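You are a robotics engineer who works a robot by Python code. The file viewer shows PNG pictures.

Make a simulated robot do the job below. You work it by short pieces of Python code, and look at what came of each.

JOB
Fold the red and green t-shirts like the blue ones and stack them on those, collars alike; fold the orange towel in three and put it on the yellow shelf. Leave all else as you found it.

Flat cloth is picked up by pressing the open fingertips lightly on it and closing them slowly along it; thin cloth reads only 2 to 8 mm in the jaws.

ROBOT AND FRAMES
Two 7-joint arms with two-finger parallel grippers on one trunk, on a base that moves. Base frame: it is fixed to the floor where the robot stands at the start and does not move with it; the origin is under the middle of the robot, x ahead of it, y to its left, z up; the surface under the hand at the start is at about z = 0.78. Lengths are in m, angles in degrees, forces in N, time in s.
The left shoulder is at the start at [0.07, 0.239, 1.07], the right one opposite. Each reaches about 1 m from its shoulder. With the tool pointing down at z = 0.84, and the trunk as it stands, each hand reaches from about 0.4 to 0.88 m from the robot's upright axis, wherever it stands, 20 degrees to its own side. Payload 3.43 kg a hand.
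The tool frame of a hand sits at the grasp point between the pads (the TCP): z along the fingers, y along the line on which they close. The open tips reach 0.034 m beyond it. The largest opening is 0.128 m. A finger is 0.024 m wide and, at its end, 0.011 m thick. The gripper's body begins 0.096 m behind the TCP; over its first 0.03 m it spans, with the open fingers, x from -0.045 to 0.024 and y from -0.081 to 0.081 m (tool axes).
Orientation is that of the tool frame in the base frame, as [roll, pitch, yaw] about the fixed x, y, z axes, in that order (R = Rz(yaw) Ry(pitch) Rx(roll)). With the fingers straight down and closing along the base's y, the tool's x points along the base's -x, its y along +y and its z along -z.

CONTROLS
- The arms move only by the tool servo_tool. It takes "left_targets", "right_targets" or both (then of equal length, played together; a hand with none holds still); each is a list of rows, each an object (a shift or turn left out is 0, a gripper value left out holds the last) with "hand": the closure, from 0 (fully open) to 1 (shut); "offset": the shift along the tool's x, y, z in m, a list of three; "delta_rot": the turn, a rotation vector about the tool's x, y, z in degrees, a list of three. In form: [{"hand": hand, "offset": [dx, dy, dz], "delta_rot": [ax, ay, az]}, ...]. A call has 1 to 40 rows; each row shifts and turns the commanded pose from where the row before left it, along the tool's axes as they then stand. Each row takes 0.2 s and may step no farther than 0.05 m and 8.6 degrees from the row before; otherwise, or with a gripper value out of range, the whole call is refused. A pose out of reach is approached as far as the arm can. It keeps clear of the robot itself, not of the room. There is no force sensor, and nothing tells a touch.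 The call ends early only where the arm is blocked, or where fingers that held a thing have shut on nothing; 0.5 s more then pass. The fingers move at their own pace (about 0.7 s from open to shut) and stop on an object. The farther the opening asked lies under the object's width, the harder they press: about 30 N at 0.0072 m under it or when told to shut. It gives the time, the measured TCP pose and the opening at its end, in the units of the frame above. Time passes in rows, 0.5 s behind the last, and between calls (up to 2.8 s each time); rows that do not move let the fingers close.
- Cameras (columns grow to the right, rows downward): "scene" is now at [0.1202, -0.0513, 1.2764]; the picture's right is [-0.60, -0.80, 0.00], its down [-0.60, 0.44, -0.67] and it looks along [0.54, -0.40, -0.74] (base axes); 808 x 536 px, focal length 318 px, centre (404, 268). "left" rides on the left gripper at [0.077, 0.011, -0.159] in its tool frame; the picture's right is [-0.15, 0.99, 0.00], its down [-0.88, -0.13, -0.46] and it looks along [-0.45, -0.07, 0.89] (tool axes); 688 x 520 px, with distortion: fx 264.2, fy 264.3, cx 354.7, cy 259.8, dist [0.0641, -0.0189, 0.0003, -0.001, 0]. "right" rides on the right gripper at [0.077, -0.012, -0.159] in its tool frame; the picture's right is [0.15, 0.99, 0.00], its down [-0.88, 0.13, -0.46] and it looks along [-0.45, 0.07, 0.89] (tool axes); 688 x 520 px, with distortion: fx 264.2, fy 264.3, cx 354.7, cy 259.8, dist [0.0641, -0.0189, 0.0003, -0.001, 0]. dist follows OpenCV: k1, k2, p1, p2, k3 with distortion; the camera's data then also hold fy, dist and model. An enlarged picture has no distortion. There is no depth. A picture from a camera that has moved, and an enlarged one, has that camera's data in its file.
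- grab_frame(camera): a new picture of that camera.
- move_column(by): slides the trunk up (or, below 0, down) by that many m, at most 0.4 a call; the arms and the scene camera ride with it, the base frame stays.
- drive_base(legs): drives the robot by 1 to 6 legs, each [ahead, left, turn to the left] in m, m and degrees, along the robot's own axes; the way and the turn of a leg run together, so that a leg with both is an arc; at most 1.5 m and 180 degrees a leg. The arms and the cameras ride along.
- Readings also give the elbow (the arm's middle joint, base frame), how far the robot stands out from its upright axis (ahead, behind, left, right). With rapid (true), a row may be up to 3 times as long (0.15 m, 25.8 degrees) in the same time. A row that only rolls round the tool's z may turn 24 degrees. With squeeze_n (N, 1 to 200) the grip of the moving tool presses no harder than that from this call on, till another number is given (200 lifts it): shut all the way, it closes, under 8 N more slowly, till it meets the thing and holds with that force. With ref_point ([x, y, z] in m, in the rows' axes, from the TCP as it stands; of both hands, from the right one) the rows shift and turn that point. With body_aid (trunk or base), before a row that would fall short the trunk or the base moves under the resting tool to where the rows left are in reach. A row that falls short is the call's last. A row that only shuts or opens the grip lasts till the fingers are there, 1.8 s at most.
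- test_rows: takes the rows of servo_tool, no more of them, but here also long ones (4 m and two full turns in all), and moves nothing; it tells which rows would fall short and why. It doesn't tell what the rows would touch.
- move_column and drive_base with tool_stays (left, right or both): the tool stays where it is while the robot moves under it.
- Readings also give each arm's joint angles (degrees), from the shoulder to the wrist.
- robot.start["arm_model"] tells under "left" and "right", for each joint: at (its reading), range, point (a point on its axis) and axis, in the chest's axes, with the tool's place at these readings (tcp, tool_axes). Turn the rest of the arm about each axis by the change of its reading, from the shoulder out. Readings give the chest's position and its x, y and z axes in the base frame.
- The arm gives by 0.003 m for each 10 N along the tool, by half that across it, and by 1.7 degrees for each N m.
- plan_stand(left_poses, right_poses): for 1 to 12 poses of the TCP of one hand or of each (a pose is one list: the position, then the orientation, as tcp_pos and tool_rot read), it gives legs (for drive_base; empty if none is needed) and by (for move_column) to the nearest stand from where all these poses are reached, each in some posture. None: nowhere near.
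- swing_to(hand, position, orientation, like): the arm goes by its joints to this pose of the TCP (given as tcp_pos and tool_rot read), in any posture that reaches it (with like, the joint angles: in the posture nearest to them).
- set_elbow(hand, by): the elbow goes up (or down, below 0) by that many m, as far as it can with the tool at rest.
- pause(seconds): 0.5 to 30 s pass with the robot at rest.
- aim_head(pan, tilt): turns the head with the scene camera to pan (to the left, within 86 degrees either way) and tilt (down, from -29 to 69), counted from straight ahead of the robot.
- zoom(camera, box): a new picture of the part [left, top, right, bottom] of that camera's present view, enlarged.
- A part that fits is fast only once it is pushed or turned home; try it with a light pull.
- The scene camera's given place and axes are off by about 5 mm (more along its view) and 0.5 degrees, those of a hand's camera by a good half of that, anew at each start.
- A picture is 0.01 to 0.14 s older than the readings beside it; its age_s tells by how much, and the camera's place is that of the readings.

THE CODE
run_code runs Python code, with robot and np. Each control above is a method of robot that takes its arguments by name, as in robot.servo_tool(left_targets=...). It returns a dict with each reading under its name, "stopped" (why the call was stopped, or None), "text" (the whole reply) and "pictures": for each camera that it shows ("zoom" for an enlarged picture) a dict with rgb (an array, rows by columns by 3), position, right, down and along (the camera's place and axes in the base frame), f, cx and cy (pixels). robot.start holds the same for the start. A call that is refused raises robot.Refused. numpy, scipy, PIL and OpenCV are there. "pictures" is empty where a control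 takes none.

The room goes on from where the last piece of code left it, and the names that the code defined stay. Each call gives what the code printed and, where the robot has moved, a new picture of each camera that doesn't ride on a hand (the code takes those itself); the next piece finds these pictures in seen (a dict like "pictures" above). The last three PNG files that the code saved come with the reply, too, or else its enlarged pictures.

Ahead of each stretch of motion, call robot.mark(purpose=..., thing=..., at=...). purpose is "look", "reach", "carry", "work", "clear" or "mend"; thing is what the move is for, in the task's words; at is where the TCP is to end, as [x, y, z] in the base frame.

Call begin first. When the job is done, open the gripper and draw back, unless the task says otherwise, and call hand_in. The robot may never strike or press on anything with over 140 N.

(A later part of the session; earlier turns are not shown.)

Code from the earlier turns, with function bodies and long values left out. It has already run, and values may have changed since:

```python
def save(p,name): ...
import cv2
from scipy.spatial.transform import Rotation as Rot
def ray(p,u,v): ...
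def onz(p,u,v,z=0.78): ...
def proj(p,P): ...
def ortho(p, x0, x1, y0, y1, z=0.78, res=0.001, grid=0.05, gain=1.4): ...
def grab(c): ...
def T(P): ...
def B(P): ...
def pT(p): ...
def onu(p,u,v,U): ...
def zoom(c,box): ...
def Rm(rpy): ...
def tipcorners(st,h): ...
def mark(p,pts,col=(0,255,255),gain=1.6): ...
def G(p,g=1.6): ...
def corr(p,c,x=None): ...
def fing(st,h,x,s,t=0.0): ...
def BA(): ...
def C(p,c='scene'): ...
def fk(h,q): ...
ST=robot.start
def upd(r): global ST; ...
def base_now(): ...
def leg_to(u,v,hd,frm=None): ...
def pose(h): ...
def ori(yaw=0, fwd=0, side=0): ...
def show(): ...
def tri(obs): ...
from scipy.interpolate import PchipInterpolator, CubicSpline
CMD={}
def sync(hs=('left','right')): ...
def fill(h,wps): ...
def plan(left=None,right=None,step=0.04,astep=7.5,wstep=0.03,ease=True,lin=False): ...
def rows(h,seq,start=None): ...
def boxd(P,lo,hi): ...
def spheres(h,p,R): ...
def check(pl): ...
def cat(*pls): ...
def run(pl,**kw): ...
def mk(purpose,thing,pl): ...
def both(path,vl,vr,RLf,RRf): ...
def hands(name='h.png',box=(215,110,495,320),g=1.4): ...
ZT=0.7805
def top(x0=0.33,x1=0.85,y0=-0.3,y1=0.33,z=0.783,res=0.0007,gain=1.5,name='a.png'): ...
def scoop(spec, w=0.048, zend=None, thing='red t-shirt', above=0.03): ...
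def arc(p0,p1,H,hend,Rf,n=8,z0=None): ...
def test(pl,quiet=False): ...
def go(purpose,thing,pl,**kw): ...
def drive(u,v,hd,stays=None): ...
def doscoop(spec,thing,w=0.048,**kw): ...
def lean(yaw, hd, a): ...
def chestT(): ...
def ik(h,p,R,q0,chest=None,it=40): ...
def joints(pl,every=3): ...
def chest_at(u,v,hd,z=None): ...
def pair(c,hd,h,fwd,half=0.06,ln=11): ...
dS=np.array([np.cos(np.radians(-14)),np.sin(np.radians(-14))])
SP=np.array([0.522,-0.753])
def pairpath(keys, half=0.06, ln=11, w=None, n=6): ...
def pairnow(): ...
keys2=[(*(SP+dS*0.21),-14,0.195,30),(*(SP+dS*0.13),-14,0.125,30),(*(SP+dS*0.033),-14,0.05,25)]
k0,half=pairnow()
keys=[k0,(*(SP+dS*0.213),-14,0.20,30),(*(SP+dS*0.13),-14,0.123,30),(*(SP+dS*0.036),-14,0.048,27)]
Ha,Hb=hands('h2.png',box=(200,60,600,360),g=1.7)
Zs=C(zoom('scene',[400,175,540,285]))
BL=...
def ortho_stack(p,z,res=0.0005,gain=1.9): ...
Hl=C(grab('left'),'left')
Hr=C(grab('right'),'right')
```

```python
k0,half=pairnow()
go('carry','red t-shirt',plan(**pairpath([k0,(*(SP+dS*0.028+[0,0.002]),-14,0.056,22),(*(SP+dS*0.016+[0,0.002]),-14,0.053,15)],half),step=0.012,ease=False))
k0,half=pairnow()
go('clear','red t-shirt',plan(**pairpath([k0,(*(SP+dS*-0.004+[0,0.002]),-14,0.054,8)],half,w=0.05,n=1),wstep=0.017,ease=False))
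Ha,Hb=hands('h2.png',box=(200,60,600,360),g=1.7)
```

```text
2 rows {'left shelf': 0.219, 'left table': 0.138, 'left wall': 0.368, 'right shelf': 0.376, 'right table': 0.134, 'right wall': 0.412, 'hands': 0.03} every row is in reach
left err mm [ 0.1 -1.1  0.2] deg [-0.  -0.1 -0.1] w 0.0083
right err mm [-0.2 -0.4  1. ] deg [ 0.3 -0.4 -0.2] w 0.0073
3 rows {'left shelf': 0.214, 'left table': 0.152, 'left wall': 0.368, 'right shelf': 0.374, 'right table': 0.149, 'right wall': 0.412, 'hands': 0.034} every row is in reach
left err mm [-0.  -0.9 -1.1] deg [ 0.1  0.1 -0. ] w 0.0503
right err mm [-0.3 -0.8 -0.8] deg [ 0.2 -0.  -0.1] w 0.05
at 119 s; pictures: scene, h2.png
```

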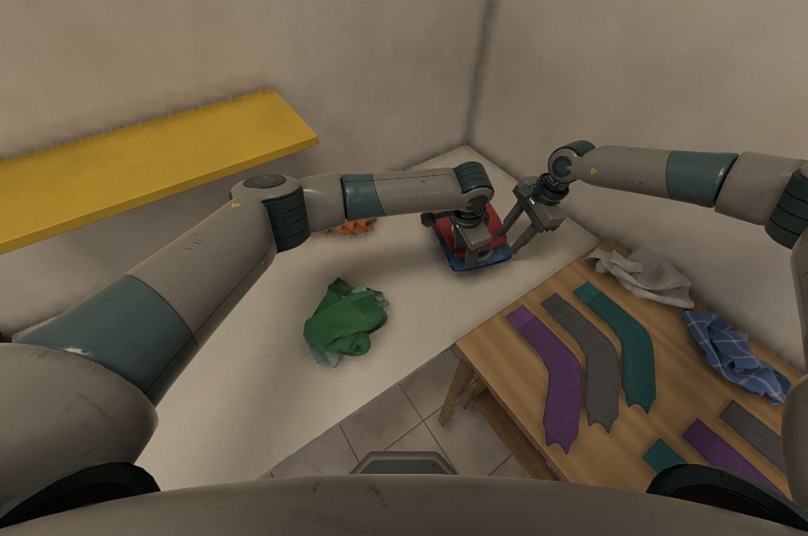

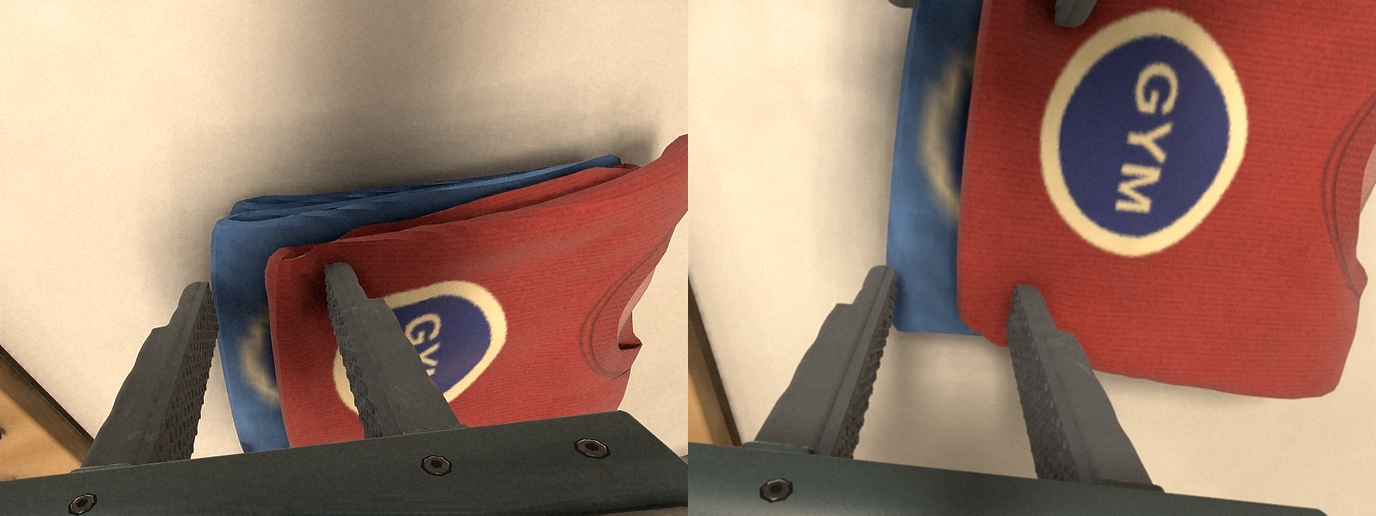

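```python
Lp=CMD['left'][0];Rp=CMD['right'][0]
pl=plan(left=[(Lp+[-0.005,0.008,0.045],),((0.52,-0.58,ZT+.17),ori(-95,5,-5)),((0.53,-0.42,ZT+.20),ori(-90,0,0))],
        right=[(Rp+[-0.005,-0.008,0.045],),((0.47,-0.80,ZT+.17),ori(-105,5,5)),((0.40,-0.74,ZT+.22),ori(-110,0,0))],step=0.04)
joints(pl,4);go('clear','red t-shirt',pl);show()
Zs=C(zoom('scene',[400,175,540,285]));save(G(Zs,2),'b.png');save(ortho_stack(Zs,0.835),'a.png')
save(np.hstack([G(grab('left'),1.5),G(grab('right'),1.5)]),'h.png')
```

```text
left 0 [ 0.53 -0.69  0.85] [ 73.  -1. -89.  76.  64. -77.   9.] err 0.000 elb [ 0.6  -0.31  1.15]
left 4 [ 0.52 -0.58  0.95] [ 79.   8. -85.  97.  73. -93.  27.] err 0.000 elb [ 0.65 -0.26  1.19]
left 8 [ 0.53 -0.44  0.98] [ 79.  24. -80. 117.  83. -99.  35.] err 0.000 elb [ 0.69 -0.15  1.2 ]
left 9 [ 0.53 -0.42  0.98] [ 79.  26. -80. 119.  84. -99.  36.] err 0.000 elb [ 0.7  -0.13  1.2 ]
right 0 [ 0.5  -0.81  0.85] [  84.   44. -104.   83.  -83.   60.  -73.] err 0.000 elb [ 0.13 -0.85  1.23]
right 4 [ 0.47 -0.8   0.95] [  94.   46. -105.   92.  -83.   72.  -64.] err 0.000 elb [ 0.12 -0.86  1.29]
right 8 [ 0.41 -0.75  1.  ] [ 102.   49. -107.  110.  -85.   79.  -45.] err 0.000 elb [ 0.09 -0.86  1.32]
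right 9 [ 0.4  -0.74  1.  ] [ 102.   49. -107.  112.  -85.   80.  -43.] err 0.000 elb [ 0.09 -0.86  1.33]
10 rows {'left shelf': 0.11, 'left table': 0.18, 'left wall': 0.353, 'right shelf': 0.351, 'right table': 0.176, 'right wall': 0.414, 'hands': 0.041} every row is in reach
left err mm [-0.1 -1.7  0.2] deg [-0.  -0.   0.2] w 0.0503
right err mm [ 0.2 -1.1 -0.8] deg [ 0.2 -0.3  0.2] w 0.05
t 121.7 base [  0.089   -0.2025 -34.1   ] chest z 1.2691 head [-0.1, 52.0]
left tcp [ 0.5299 -0.4217  1.0147] tip [ 0.5299 -0.4217  0.9807] z [ 0.  0. -1.] x [-0.  1.  0.] w 0.0503 q [79.4, 26.5, -79.8, 119.8, 84.1, -99.3, 36.3] elb [ 0.7  -0.13  1.2 ]
right tcp [ 0.4    -0.7412  1.0337] tip [ 0.4002 -0.7411  0.9997] z [ 0.01  0.   -1.  ] x [0.34 0.94 0.01] w 0.05 q [102.7, 49.8, -106.9, 112.6, -85.2, 79.9, -43.1] elb [ 0.08 -0.86  1.33]
at 122 s; pictures: scene, b.png, a.png, h.png
```

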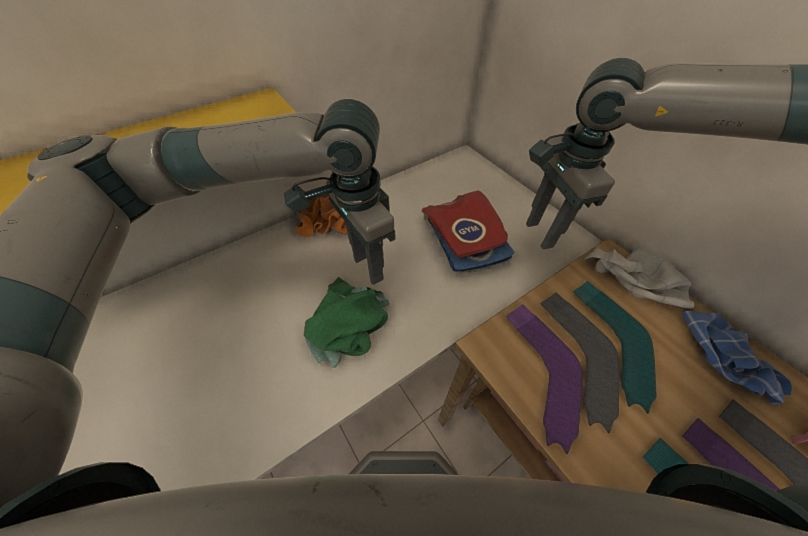

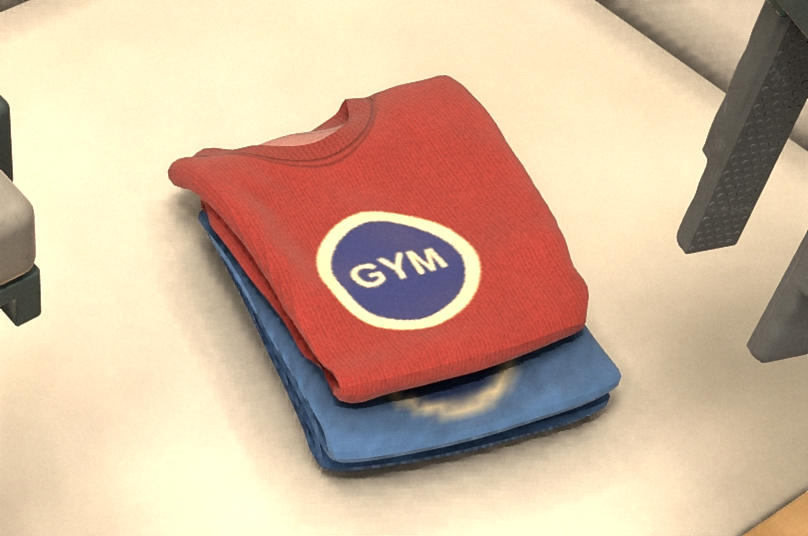

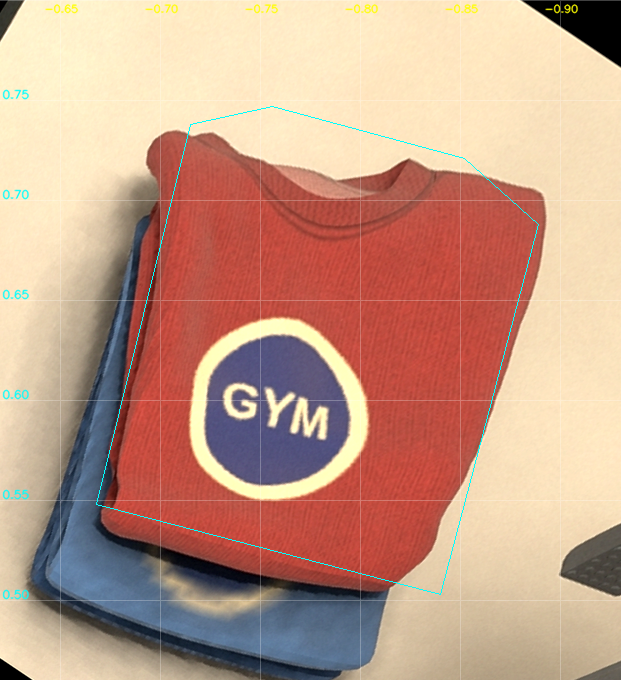

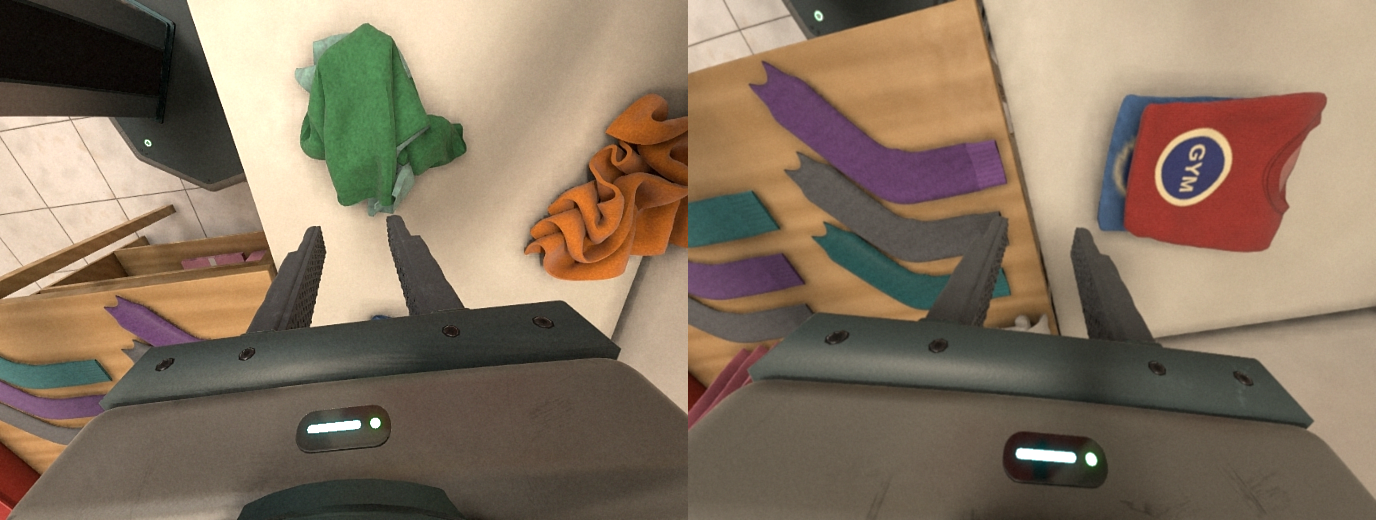

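```python
def armclear(pl):
    m={}
    for h,s in pl.items():
        q=ST[h+'_joint angles'];c,A=chestT();best=9;tb=9
        for p,R,w in s:
            q,e,el=ik(h,p,R,q);pts=fk(h,q)[2]@A.T+c
            for a,b,r in((pts[2],pts[3],.07),(pts[3],pts[5],.06)):
                for t in np.linspace(0,1,6):
                    P=a+(b-a)*t;best=min(best,boxd(P,(.738,-.449,1.12),(.99,.064,1.138))-r,.981-P[0]-r,P[1]+1.08-r);tb=min(tb,P[2]-r-0.80)
        m[h+' arm']=round(float(min(best,tb)),3)
    return m
def test(pl,quiet=False):
    n=len(next(iter(pl.values())));k=int(np.ceil(n/40))
    a={h+'_targets':rows(h,s[::-1][::k][::-1]) for h,s in pl.items()}
    t=robot.test_rows(**a)['text'];c=check(pl);c.update(armclear(pl));ok=t.startswith('every row') and min(c.values())>0.008
    if not quiet or not ok: print(n,'rows',{k:v for k,v in c.items() if v<0.1},t)
    return ok
save(np.hstack([ortho_stack(Zs,0.81),ortho_stack(C(grab('right'),'right'),0.81),ortho_stack(C(grab('right'),'right'),0.835)]),'a.png')
G1=C(zoom('left',[270,10,490,235]),'left');save(cv2.resize(G(G1,1.9),None,fx=1.8,fy=1.8,interpolation=cv2.INTER_CUBIC),'h.png')
G2=C(zoom('scene',[280,270,415,375]));save(cv2.resize(G(G2,2.3),None,fx=1.6,fy=1.6,interpolation=cv2.INTER_CUBIC),'b.png')
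```

```text
at 122 s; pictures: a.png, h.png, b.png
```

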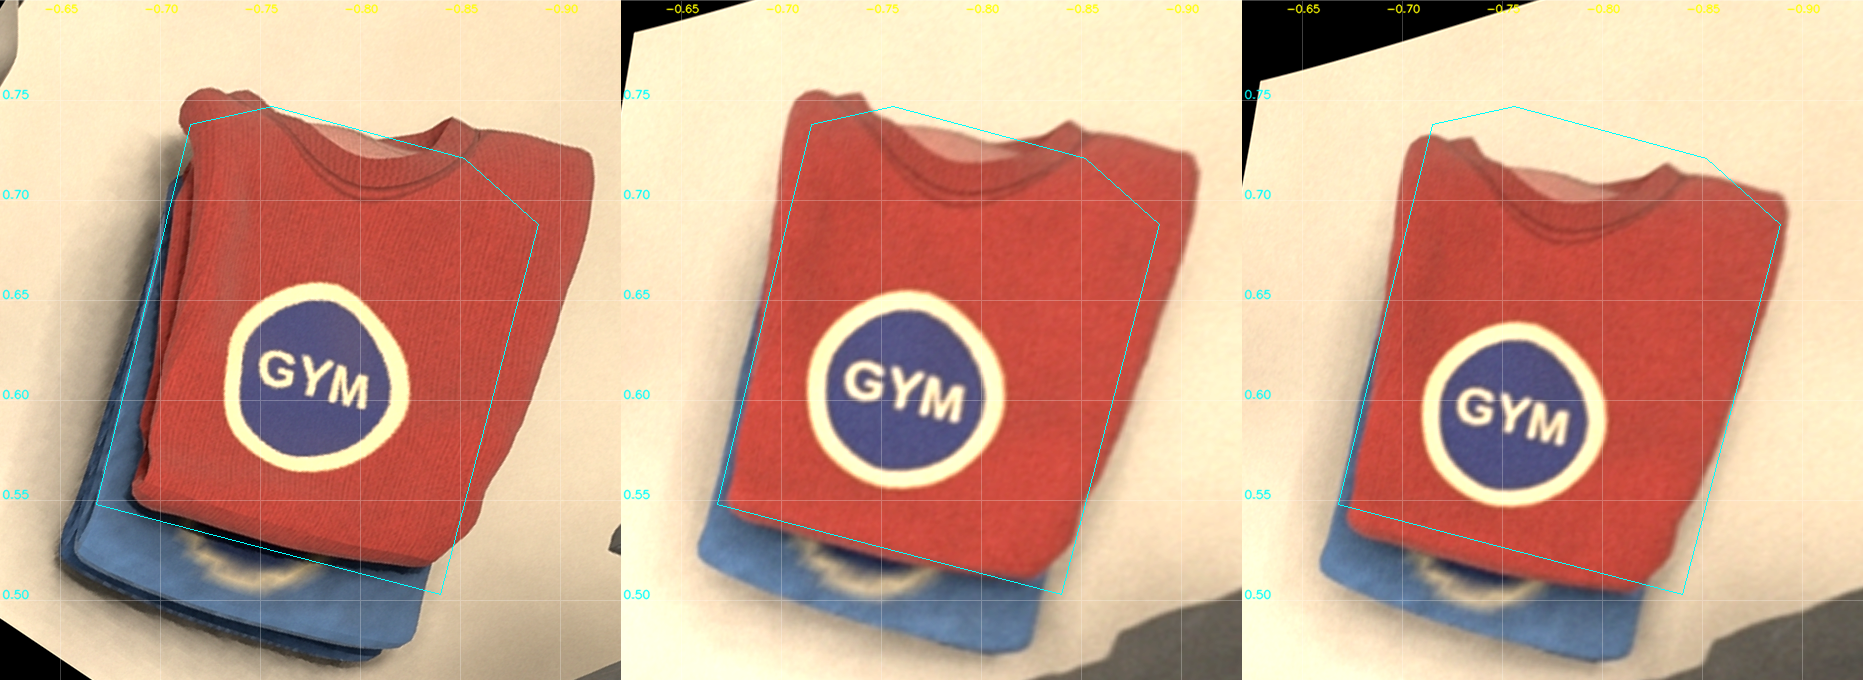

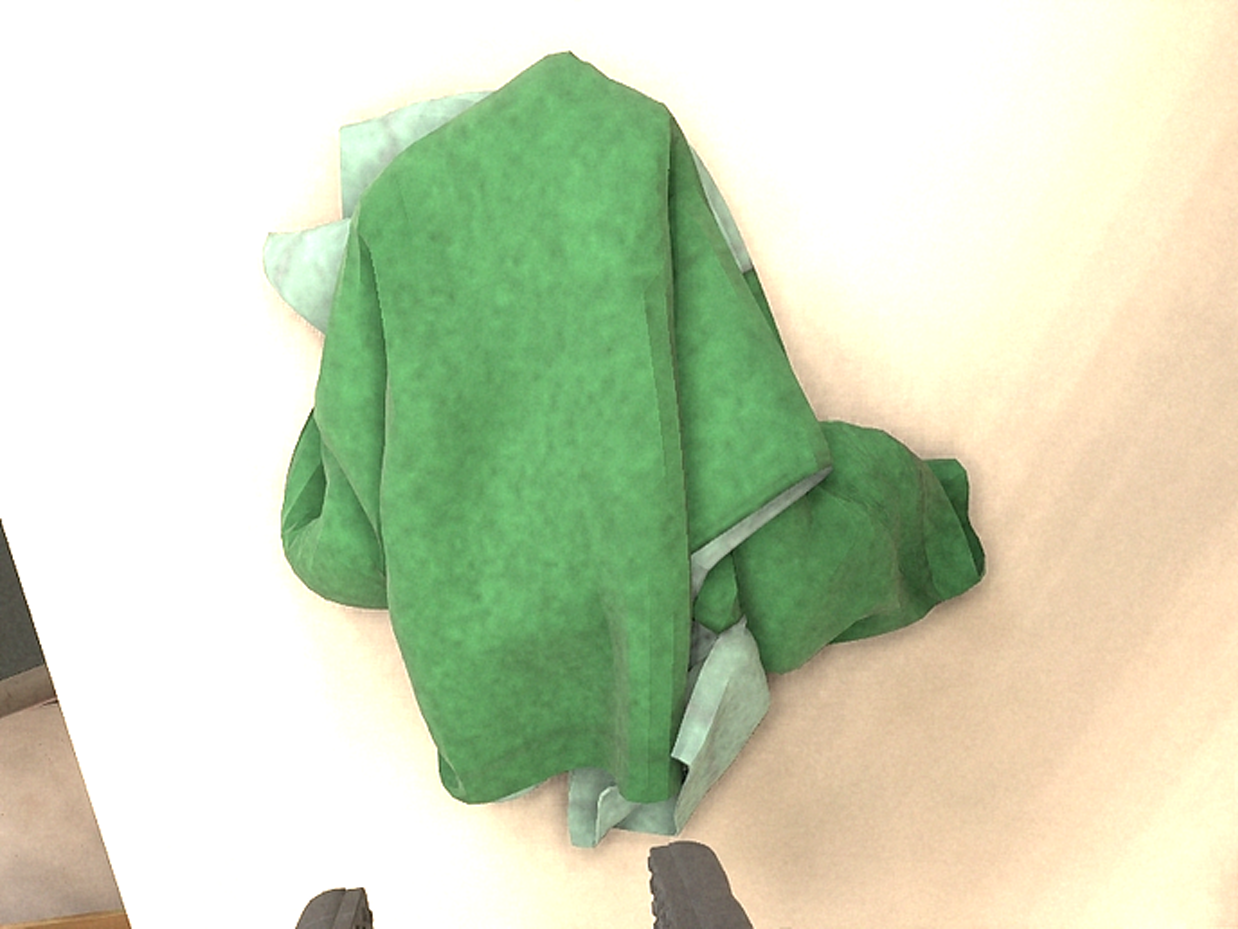

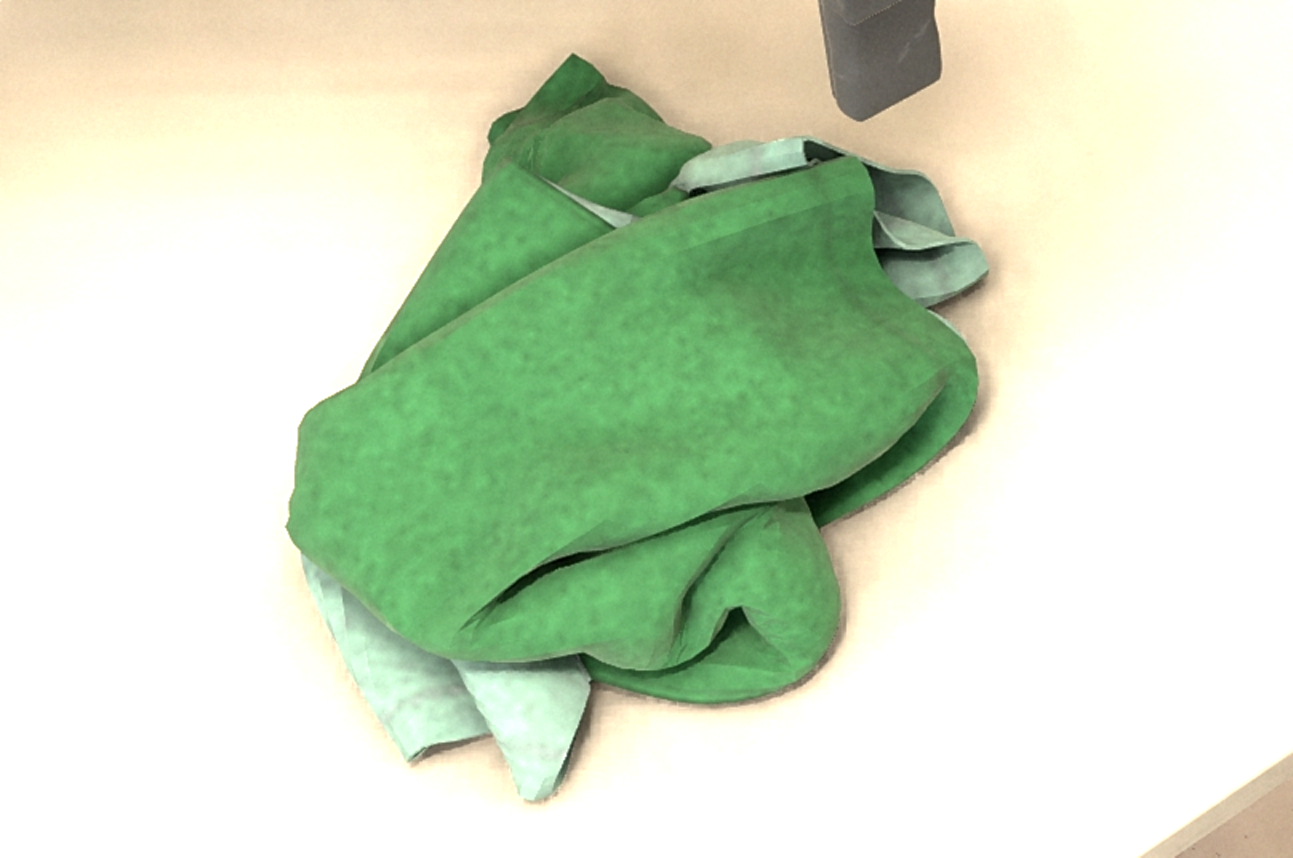

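```python
Hr=C(zoom('right',[390,70,660,275]),'right');save(G(Hr,1.6),'h.png')
def st_(P): 
    d=np.asarray(P)[:2]-SP;return np.array([d@dS,d@np.array([-dS[1],dS[0]]),P[2]]).round(4)
print('orig blue',[st_(b) for b in BL])
def P_(s,t,z): return np.r_[SP+dS*s+np.array([-dS[1],dS[0]])*t,z]
for n,uv in dict(bNL=(333,461),bNR=(619,385),bmid=(480,428),rNL=(345,398),rNR=(586,322),rmid=(470,368)).items(): print(n,[st_(onz(Zs,*uv,z)) for z in(0.805,0.815,0.825,0.835)])
```

```text
orig blue [array([0.0047, 0.0888, 0.81  ]), array([ 0.0026, -0.089 ,  0.81  ]), array([ 0.194 , -0.0918,  0.808 ]), array([ 0.217 , -0.0479,  0.805 ]), array([0.219 , 0.0515, 0.805 ]), array([0.2004, 0.0891, 0.808 ])]
bNL [array([-0.0192,  0.0913,  0.805 ]), array([-0.0254,  0.0957,  0.815 ]), array([-0.0317,  0.1001,  0.825 ]), array([-0.0379,  0.1044,  0.835 ])]
bNR [array([-0.0256, -0.0793,  0.805 ]), array([-0.0317, -0.0723,  0.815 ]), array([-0.0379, -0.0654,  0.825 ]), array([-0.044 , -0.0585,  0.835 ])]
bmid [array([-0.0261,  0.0072,  0.805 ]), array([-0.0322,  0.0128,  0.815 ]), array([-0.0384,  0.0184,  0.825 ]), array([-0.0445,  0.0241,  0.835 ])]
rNL [array([0.0175, 0.0668, 0.805 ]), array([0.0107, 0.0715, 0.815 ]), array([0.0039, 0.0762, 0.825 ]), array([-0.0029,  0.0809,  0.835 ])]
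rNR [array([ 0.021 , -0.0862,  0.805 ]), array([ 0.0142, -0.0792,  0.815 ]), array([ 0.0073, -0.0722,  0.825 ]), array([ 0.0005, -0.0651,  0.835 ])]
rmid [array([ 0.0132, -0.0079,  0.805 ]), array([ 0.0065, -0.002 ,  0.815 ]), array([-0.0003,  0.0038,  0.825 ]), array([-0.007 ,  0.0097,  0.835 ])]
at 122 s; pictures: h.png
```

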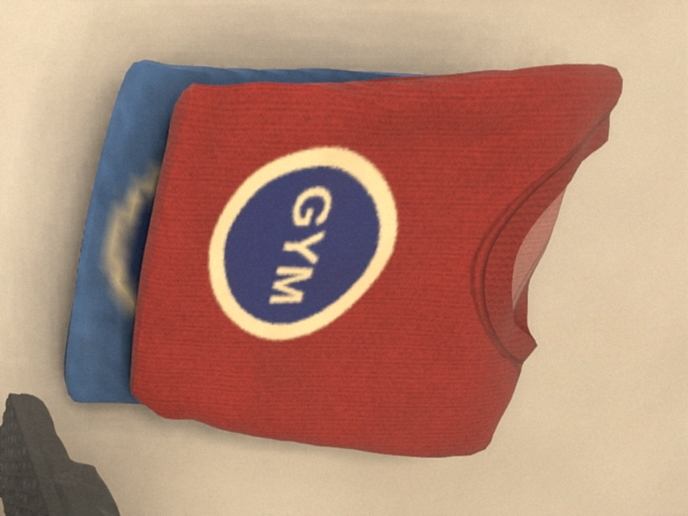

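```python
RLp=lean(-104,-14,3);RRp=lean(-14,-14,47)
pl=plan(left=[(P_(0.02,0.16,ZT+.19),lean(-98,-14,2),0.046),(P_(0.010,0.01,ZT+.11),RLp),(P_(0.010,0.005,0.842),)],
        right=[(P_(-0.11,0.01,ZT+.16),lean(-60,-14,15),0.07),(P_(-0.085,0.006,ZT+.06),lean(-22,-14,40),0.08),(P_(-0.055,0.006,ZT+.016),RRp)],step=0.035)
joints(pl,3);test(pl)
keep={h:list(v) for h,v in CMD.items()}
full=plan(left=[(P_(0.02,0.16,ZT+.19),lean(-98,-14,2),0.046),(P_(0.010,0.01,ZT+.11),RLp),(P_(0.010,0.005,0.842),),(P_(0.03,0.005,0.829),),(P_(0.03,0.005,0.836),)],
        right=[(P_(-0.11,0.01,ZT+.16),lean(-60,-14,15),0.07),(P_(-0.085,0.006,ZT+.06),lean(-22,-14,40),0.08),(P_(-0.055,0.006,ZT+.016),RRp),(P_(-0.055,0.006,ZT+.016),),(P_(-0.0115,0.004,ZT+.016),)],step=0.035)
test(full)
```

```text
left 0 [ 0.54 -0.43  0.98] [ 80.  25. -80. 116.  84. -99.  33.] err 0.000 elb [ 0.7  -0.14  1.2 ]
left 3 [ 0.57 -0.51  0.98] [ 81.  17. -81. 100.  81. -98.  22.] err 0.000 elb [ 0.68 -0.2   1.21]
left 6 [ 0.58 -0.59  0.97] [ 82.   8. -82.  84.  80. -96.  12.] err 0.000 elb [ 0.65 -0.26  1.21]
left 9 [ 0.57 -0.67  0.95] [ 82.  -4. -84.  65.  77. -93.   2.] err 0.000 elb [ 0.6  -0.33  1.21]
left 12 [ 0.54 -0.74  0.91] [ 79. -18. -86.  42.  75. -87.  -9.] err 0.000 elb [ 0.52 -0.4   1.2 ]
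left 15 [ 0.53 -0.75  0.84] [ 75. -23. -88.  28.  73. -81. -17.] err 0.014 elb [ 0.48 -0.41  1.17]
right 0 [ 0.4  -0.74  1.  ] [ 102.   50. -107.  113.  -87.   79.  -46.] err 0.000 elb [ 0.09 -0.86  1.32]
right 3 [ 0.41 -0.72  0.98] [ 100.   50. -108.  119.  -96.   74.  -59.] err 0.000 elb [ 0.08 -0.86  1.31]
right 6 [ 0.42 -0.72  0.95] [  97.   52. -110.  123. -106.   68.  -76.] err 0.000 elb [ 0.07 -0.87  1.3 ]
right 9 [ 0.42 -0.72  0.91] [  92.   54. -114.  128. -127.   61.  -83.] err 0.000 elb [ 0.06 -0.87  1.27]
right 12 [ 0.44 -0.72  0.86] [  83.   56. -118.  127. -155.   53.  -88.] err 0.000 elb [ 0.04 -0.87  1.22]
right 13 [ 0.44 -0.73  0.84] [  75.   57. -114.  124. -164.   50.  -92.] err 0.002 elb [ 0.03 -0.86  1.19]
right 14 [ 0.46 -0.73  0.81] [  49.   57.  -85.  120. -164.   50. -111.] err 0.020 elb [-0.01 -0.83  1.1 ]
right 15 [ 0.47 -0.73  0.8 ] [  33.   53.  -66.  117. -164.   50. -125.] err 0.013 elb [-0.03 -0.8   1.04]
16 rows {'left shelf': 0.093, 'right table': 0.091, 'hands': 0.021, 'left arm': 0.006} every row is in reach
18 rows {'left shelf': 0.093, 'right table': 0.08, 'hands': 0.022, 'left arm': 0.006} left hand would fall short: row 16 (row 16: joint 2 at its end (1 is at the shoulder); short by 0.018 m and 0.0 degrees; the last pose is in reach with the trunk moved by -0.05 m; with body_aid the robot looks for a place from which the rows are in reach)
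at 122 s; pictures: scene
```

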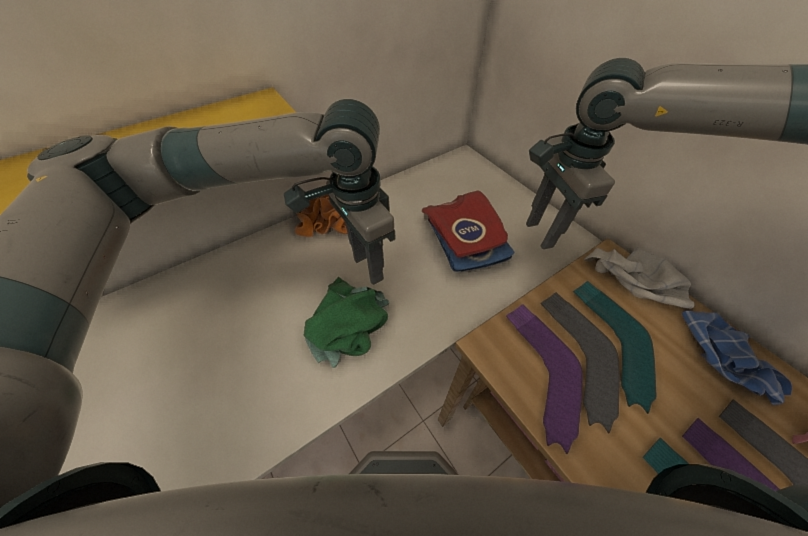

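```python
Rd=Rot.from_euler('z',-14,degrees=True).as_matrix()
RLp=Rd@ori(-90,3,-16);RRp=lean(-14,-14,37)
Lw=[(P_(-0.01,0.15,ZT+.18),Rd@ori(-85,2,-8),0.046),(P_(0.008,0.015,ZT+.11),RLp),(P_(0.010,0.005,0.848),)]
Rw=[(P_(-0.11,0.0,ZT+.16),lean(-60,-14,12),0.07),(P_(-0.08,0.004,ZT+.06),lean(-22,-14,30),0.08),(P_(-0.055,0.006,ZT+.015),RRp)]
full=plan(left=Lw+[(P_(0.03,0.005,0.831),),(P_(0.03,0.005,0.838),)],right=Rw+[(P_(-0.055,0.006,ZT+.015),),(P_(-0.012,0.004,ZT+.015),)],step=0.035)
joints(full,4);test(full)
```

```text
left 0 [ 0.53 -0.43  0.98] [ 79.  25. -80. 117.  83. -99.  34.] err 0.000 elb [ 0.7  -0.14  1.2 ]
left 4 [ 0.55 -0.54  0.97] [ 79.  16. -81. 101.  79. -94.  22.] err 0.000 elb [ 0.67 -0.2   1.2 ]
left 8 [ 0.55 -0.64  0.95] [ 78.   6. -81.  85.  74. -87.  11.] err 0.000 elb [ 0.64 -0.27  1.19]
left 12 [ 0.53 -0.73  0.9 ] [ 75.  -4. -83.  67.  70. -76.   1.] err 0.000 elb [ 0.59 -0.33  1.16]
left 16 [ 0.55 -0.76  0.83] [ 70.  -8. -84.  53.  69. -69.  -8.] err 0.000 elb [ 0.56 -0.34  1.13]
left 17 [ 0.55 -0.76  0.84] [ 71.  -8. -84.  54.  69. -69.  -8.] err 0.000 elb [ 0.56 -0.34  1.13]
right 0 [ 0.4  -0.74  1.  ] [ 102.   50. -107.  113.  -86.   79.  -46.] err 0.000 elb [ 0.09 -0.86  1.32]
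right 4 [ 0.41 -0.73  0.97] [ 100.   51. -108.  119.  -96.   73.  -67.] err 0.000 elb [ 0.08 -0.86  1.31]
right 8 [ 0.42 -0.73  0.92] [  95.   53. -111.  122. -111.   65.  -87.] err 0.000 elb [ 0.07 -0.87  1.28]
right 12 [ 0.44 -0.73  0.85] [  86.   53. -117.  122. -138.   53.  -99.] err 0.000 elb [ 0.06 -0.87  1.24]
right 16 [ 0.5  -0.74  0.8 ] [  77.   48. -117.  111. -156.   44. -101.] err 0.000 elb [ 0.09 -0.85  1.19]
right 17 [ 0.51 -0.75  0.8 ] [  78.   46. -117.  109. -155.   43. -102.] err 0.000 elb [ 0.11 -0.85  1.19]
18 rows {'hands': -0.002, 'left arm': 0.005} every row is in reach
at 122 s; pictures: scene
```

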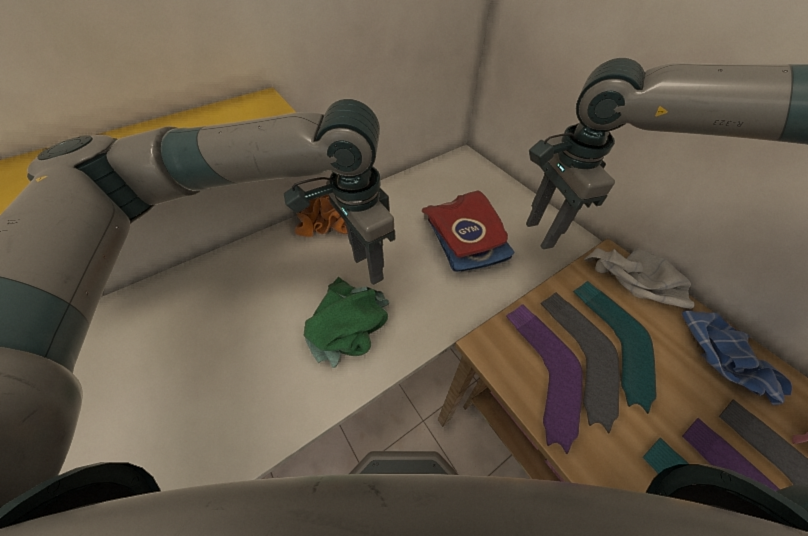

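```python
RLq=Rd@ori(-90,-7,-19)
full=plan(left=Lw+[(P_(0.03,0.005,0.831),),(P_(0.03,0.005,0.838),RLq)],right=Rw+[(P_(-0.055,0.006,ZT+.015),),(P_(-0.012,0.004,ZT+.015),)],step=0.035)
test(full)
pl=plan(left=Lw,right=Rw,step=0.035);test(pl)
mk('mend','blue t-shirts',pl);run(pl);show()
Ha,Hb=hands('h2.png',box=(200,80,560,350),g=1.7)
```

```text
18 rows {'hands': -0.001, 'left arm': 0.005} every row is in reach
15 rows {'hands': -0.002, 'left arm': 0.005} every row is in reach
left err mm [ 0.4 -1.4 -0.4] deg [ 0.2  0.1 -0.2] w 0.0473
right err mm [ 0.1 -0.7 -0.5] deg [ 0.2 -0.2  0.1] w 0.08
t 125.5 base [  0.089   -0.2025 -34.1   ] chest z 1.27 head [-0.1, 52.0]
left tcp [ 0.5339 -0.7426  0.8803] tip [ 0.5333 -0.7519  0.8476] z [-0.02 -0.28 -0.96] x [ 0.23  0.93 -0.27] w 0.0473 q [71.4, -6.7, -84.7, 59.9, 68.2, -70.9, -3.0] elb [ 0.57 -0.34  1.14]
right tcp [ 0.4503 -0.7298  0.8221] tip [ 0.4702 -0.7346  0.795 ] z [ 0.59 -0.14 -0.8 ] x [-0.77  0.19 -0.6 ] w 0.08 q [76.2, 50.6, -116.8, 116.1, -159.9, 46.5, -99.5] elb [ 0.07 -0.86  1.19]
at 126 s; pictures: scene, h2.png
```

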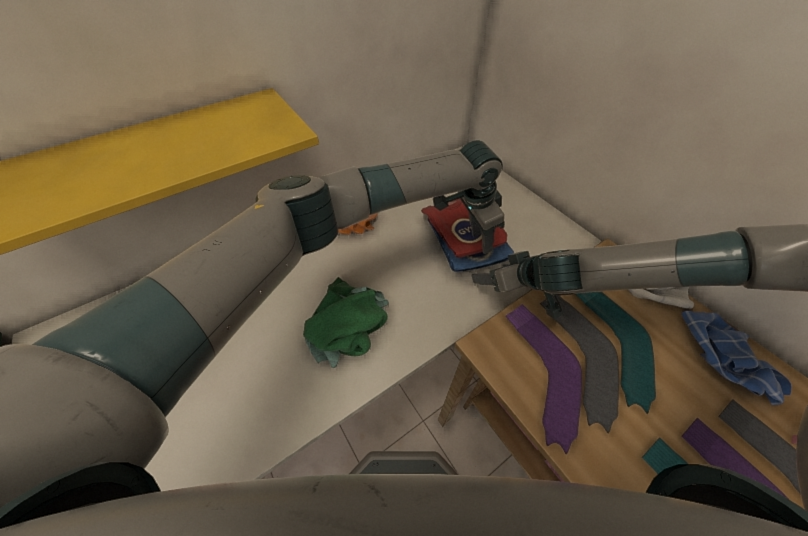

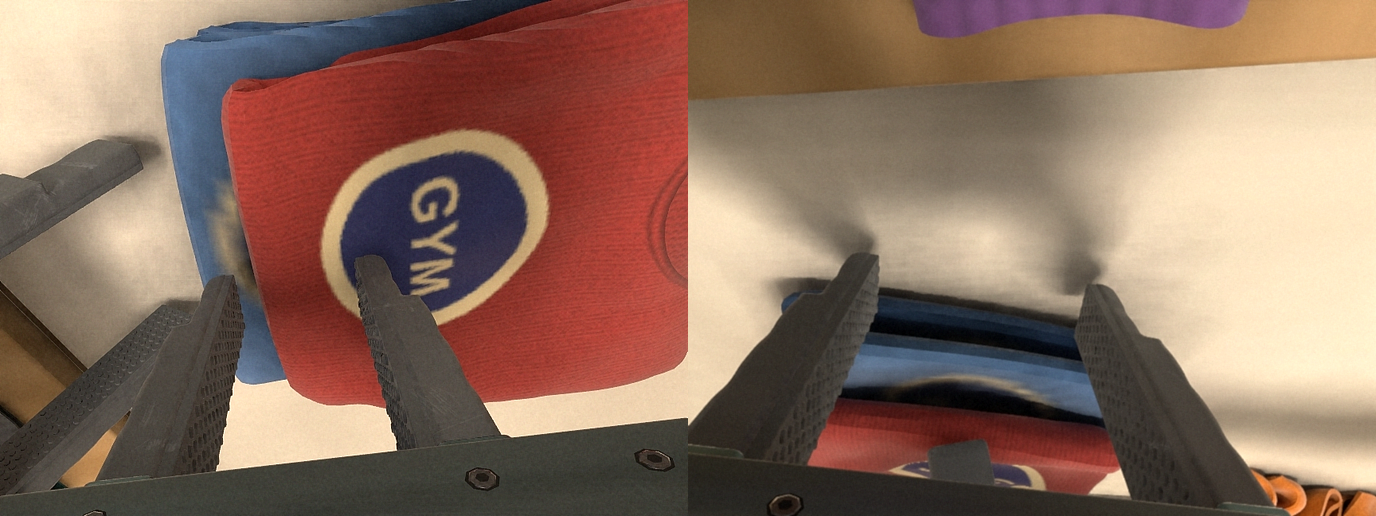

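```python
p1=plan(left=[(P_(0.010,0.005,0.831),)],step=0.008,ease=False);run(p1)
p2=plan(left=[(P_(0.028,0.005,0.831),None,0.0)],wstep=0.007,ease=False);p2['left'].append(p2['left'][-1]);run(p2)
Ha,Hb=hands('h2.png',box=(200,80,560,350),g=1.7)
full=plan(left=[(P_(0.028,0.005,0.840),RLq),(P_(0.028,0.005,0.840),)],right=[(P_(-0.045,0.006,ZT+.015),),(P_(-0.012,0.004,ZT+.015),)],step=0.008,ease=False)
test(full)
```

```text
left err mm [ 0.4 -1.4  0.8] deg [ 0.1  0.1 -0.1] w 0.0473
left err mm [-1.7 -1.4  1.5] deg [-0. -0. -0.] w 0.0075
6 rows {'hands': 0.035} every row is in reach
at 129 s; pictures: scene, h2.png
```

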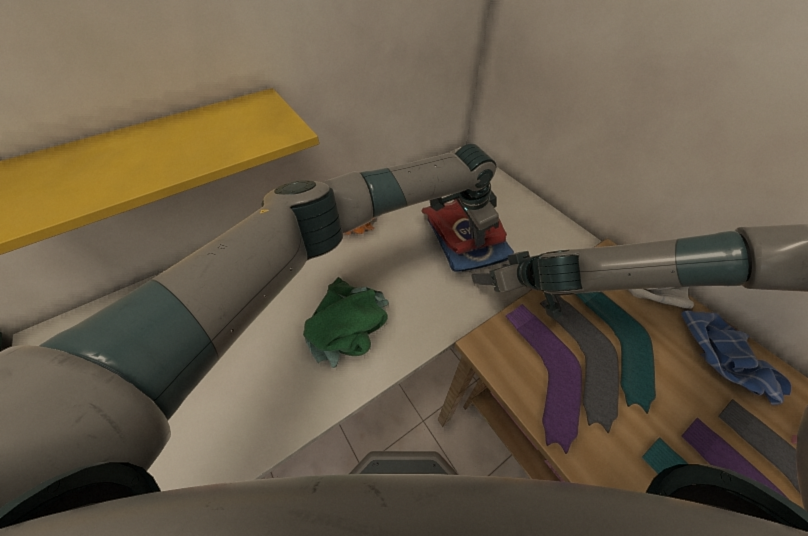

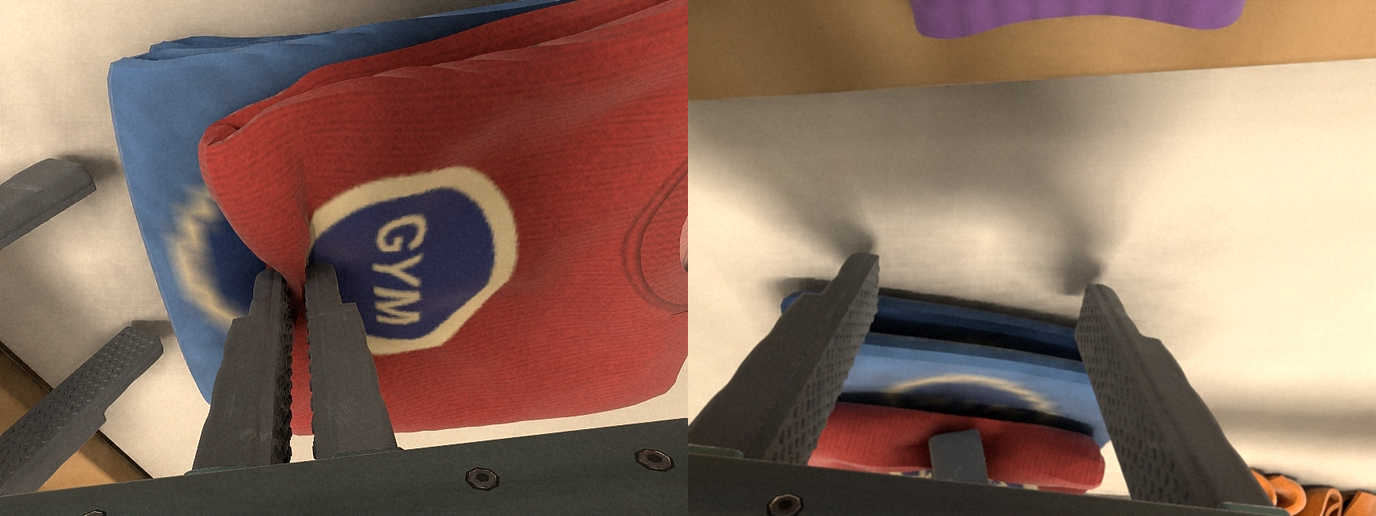

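```python
full=plan(left=[(P_(0.028,0.005,0.843),RLq),(P_(0.028,0.005,0.843),)],right=[(P_(-0.047,0.006,ZT+.015),),(P_(-0.012,0.004,ZT+.015),)],step=0.008,ease=False)
go('mend','blue t-shirts',full)
Ha,Hb=hands('h2.png',box=(200,80,560,350),g=1.7)
Zs=C(zoom('scene',[400,175,540,285]));Hl=C(grab('left'),'left')
save(np.hstack([ortho_stack(Zs,0.81),ortho_stack(Hl,0.81),ortho_stack(Hl,0.835)]),'a.png')
```

```text
7 rows {'hands': 0.037} every row is in reach
left err mm [ 0.4 -1.8 -0.3] deg [ 0.2 -0.   0.2] w 0.007
right err mm [-0.7 -0.2  0.3] deg [ 0.1 -0.1 -0.1] w 0.08
at 131 s; pictures: scene, h2.png, a.png
```

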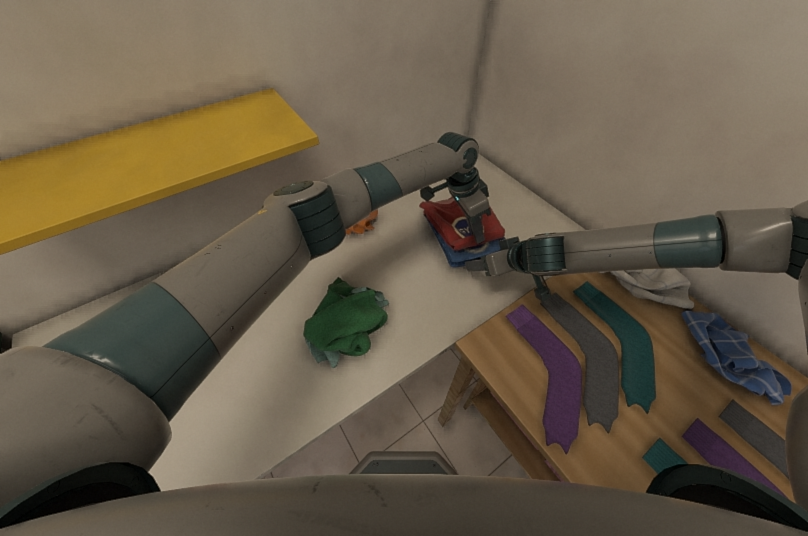

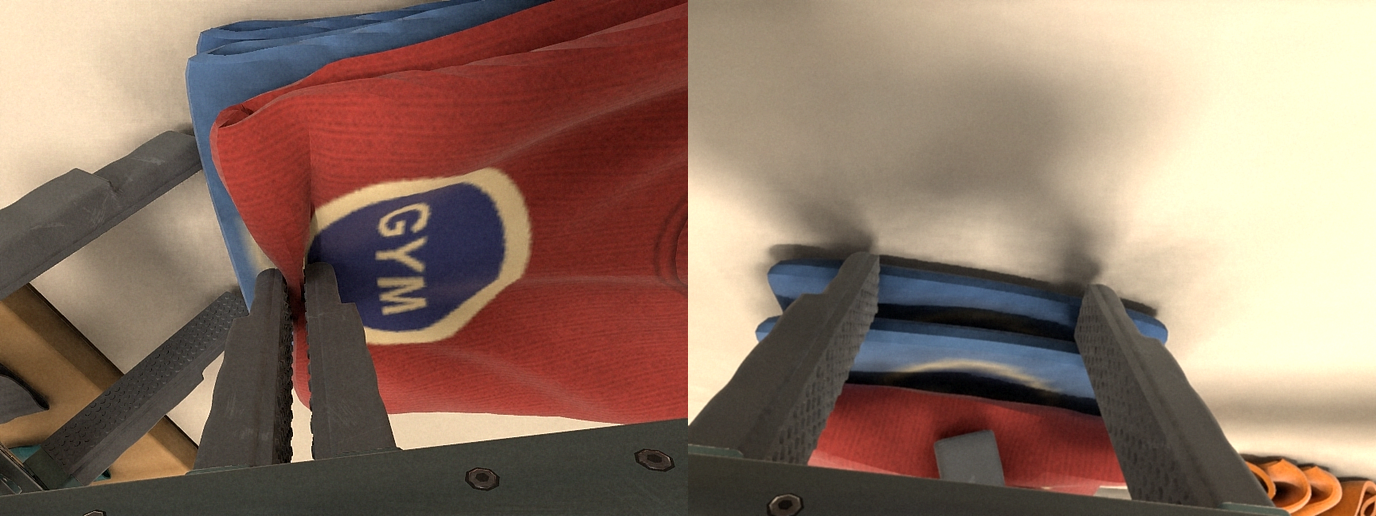

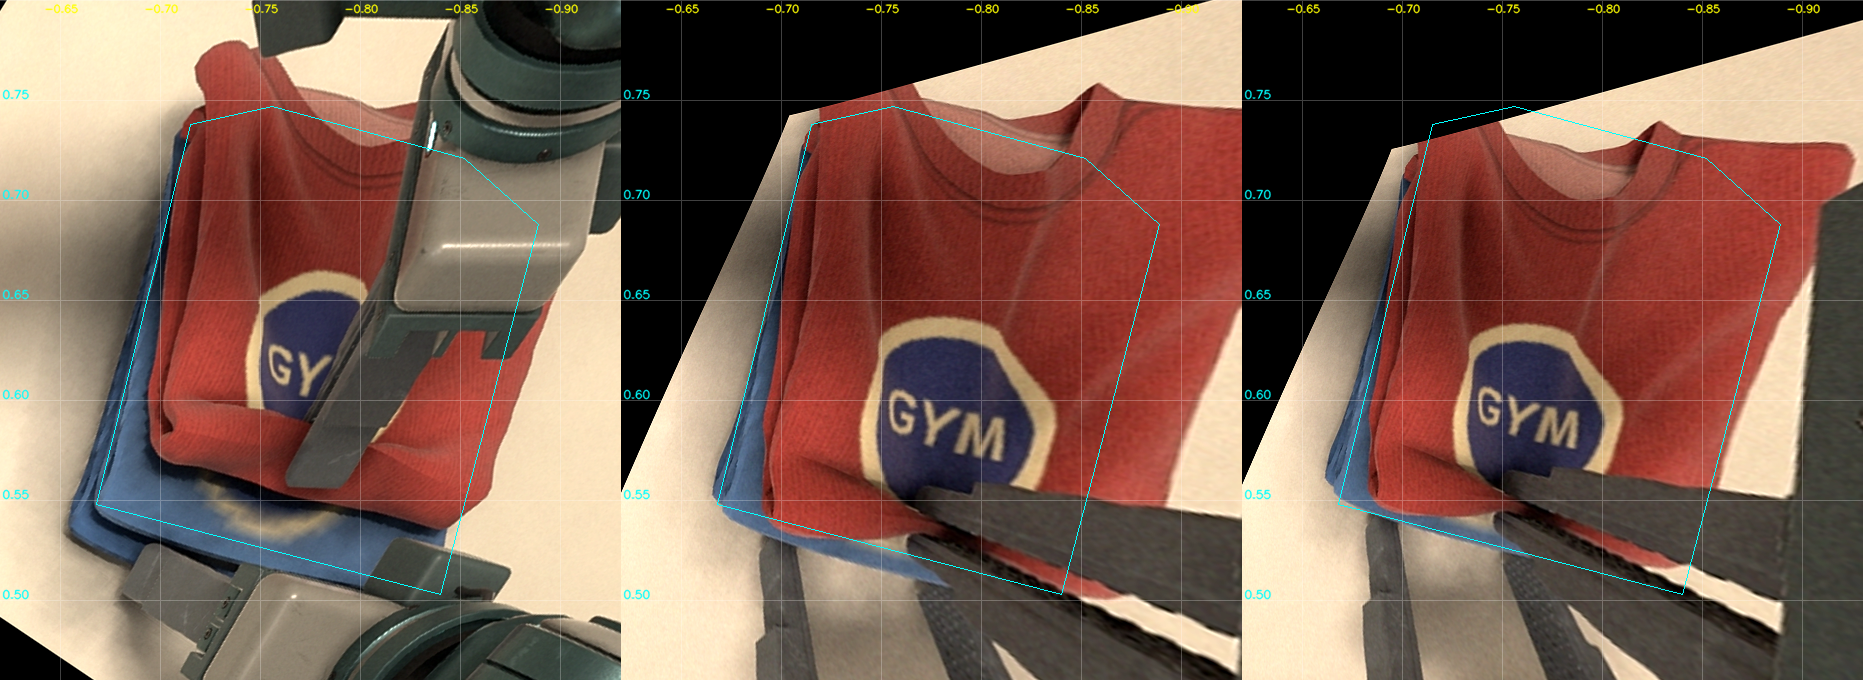

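```python
go('mend','red t-shirt',plan(left=[(P_(0.013,0.006,0.842),),(P_(0.014,0.006,0.837),Rd@ori(-90,-3,-18))],step=0.008,ease=False))
go('clear','red t-shirt',plan(left=[(P_(0.000,0.006,0.838),None,0.04)],right=[(P_(-0.05,0.004,ZT+.022),)],wstep=0.014,ease=False))
pl=plan(left=[(P_(-0.006,0.012,0.885),),(P_(-0.01,0.10,ZT+.16),Rd@ori(-85,2,-10)),((0.54,-0.56,ZT+.18),ori(-92,3,-6))],
        right=[(P_(-0.085,0.0,ZT+.05),lean(-18,-14,32)),(P_(-0.12,-0.01,ZT+.13),lean(-35,-14,18)),((0.39,-0.73,ZT+.20),ori(-55,3,0),0.05)],step=0.04)
go('clear','red t-shirt',pl);show()
Zs=C(zoom('scene',[400,175,540,285]));save(G(Zs,2),'b.png');Hl=C(grab('left'),'left');Hr=C(grab('right'),'right')
save(np.hstack([ortho_stack(Zs,0.835),ortho_stack(Hl,0.835),ortho_stack(Hr,0.835)]),'a.png')
```

```text
3 rows {'hands': 0.014} every row is in reach
left err mm [ 0.2 -1.4  1. ] deg [ 0.   0.2 -0.1] w 0.007
3 rows {'hands': 0.018} every row is in reach
left err mm [ 0.2 -1.3  0.4] deg [ 0.1  0.2 -0.1] w 0.0403
right err mm [ 0.1 -0.2 -0.2] deg [ 0.2 -0.2 -0. ] w 0.08
9 rows {'hands': 0.022, 'left arm': 0.02} every row is in reach
left err mm [ 0.1 -1.9 -0.1] deg [ 0.2  0.2 -0.2] w 0.04
right err mm [-0.6 -0.9 -0.5] deg [-0.1 -0.2  0.1] w 0.05
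t 136.8 base [  0.089   -0.2025 -34.1   ] chest z 1.2704 head [-0.1, 52.0]
left tcp [ 0.5384 -0.5585  0.9942] tip [ 0.5401 -0.5619  0.9604] z [ 0.05 -0.1  -0.99] x [ 0.04  0.99 -0.1 ] w 0.04 q [78.9, 13.0, -81.9, 100.4, 74.7, -93.6, 27.4] elb [ 0.66 -0.22  1.19]
right tcp [ 0.3875 -0.7309  1.0139] tip [ 0.3894 -0.7309  0.98  ] z [ 0.06 -0.   -1.  ] x [-0.57  0.82 -0.03] w 0.05 q [104.7, 51.2, -112.7, 117.6, -88.9, 73.2, -94.5] elb [ 0.07 -0.86  1.33]
at 137 s; pictures: scene, b.png, a.png
```

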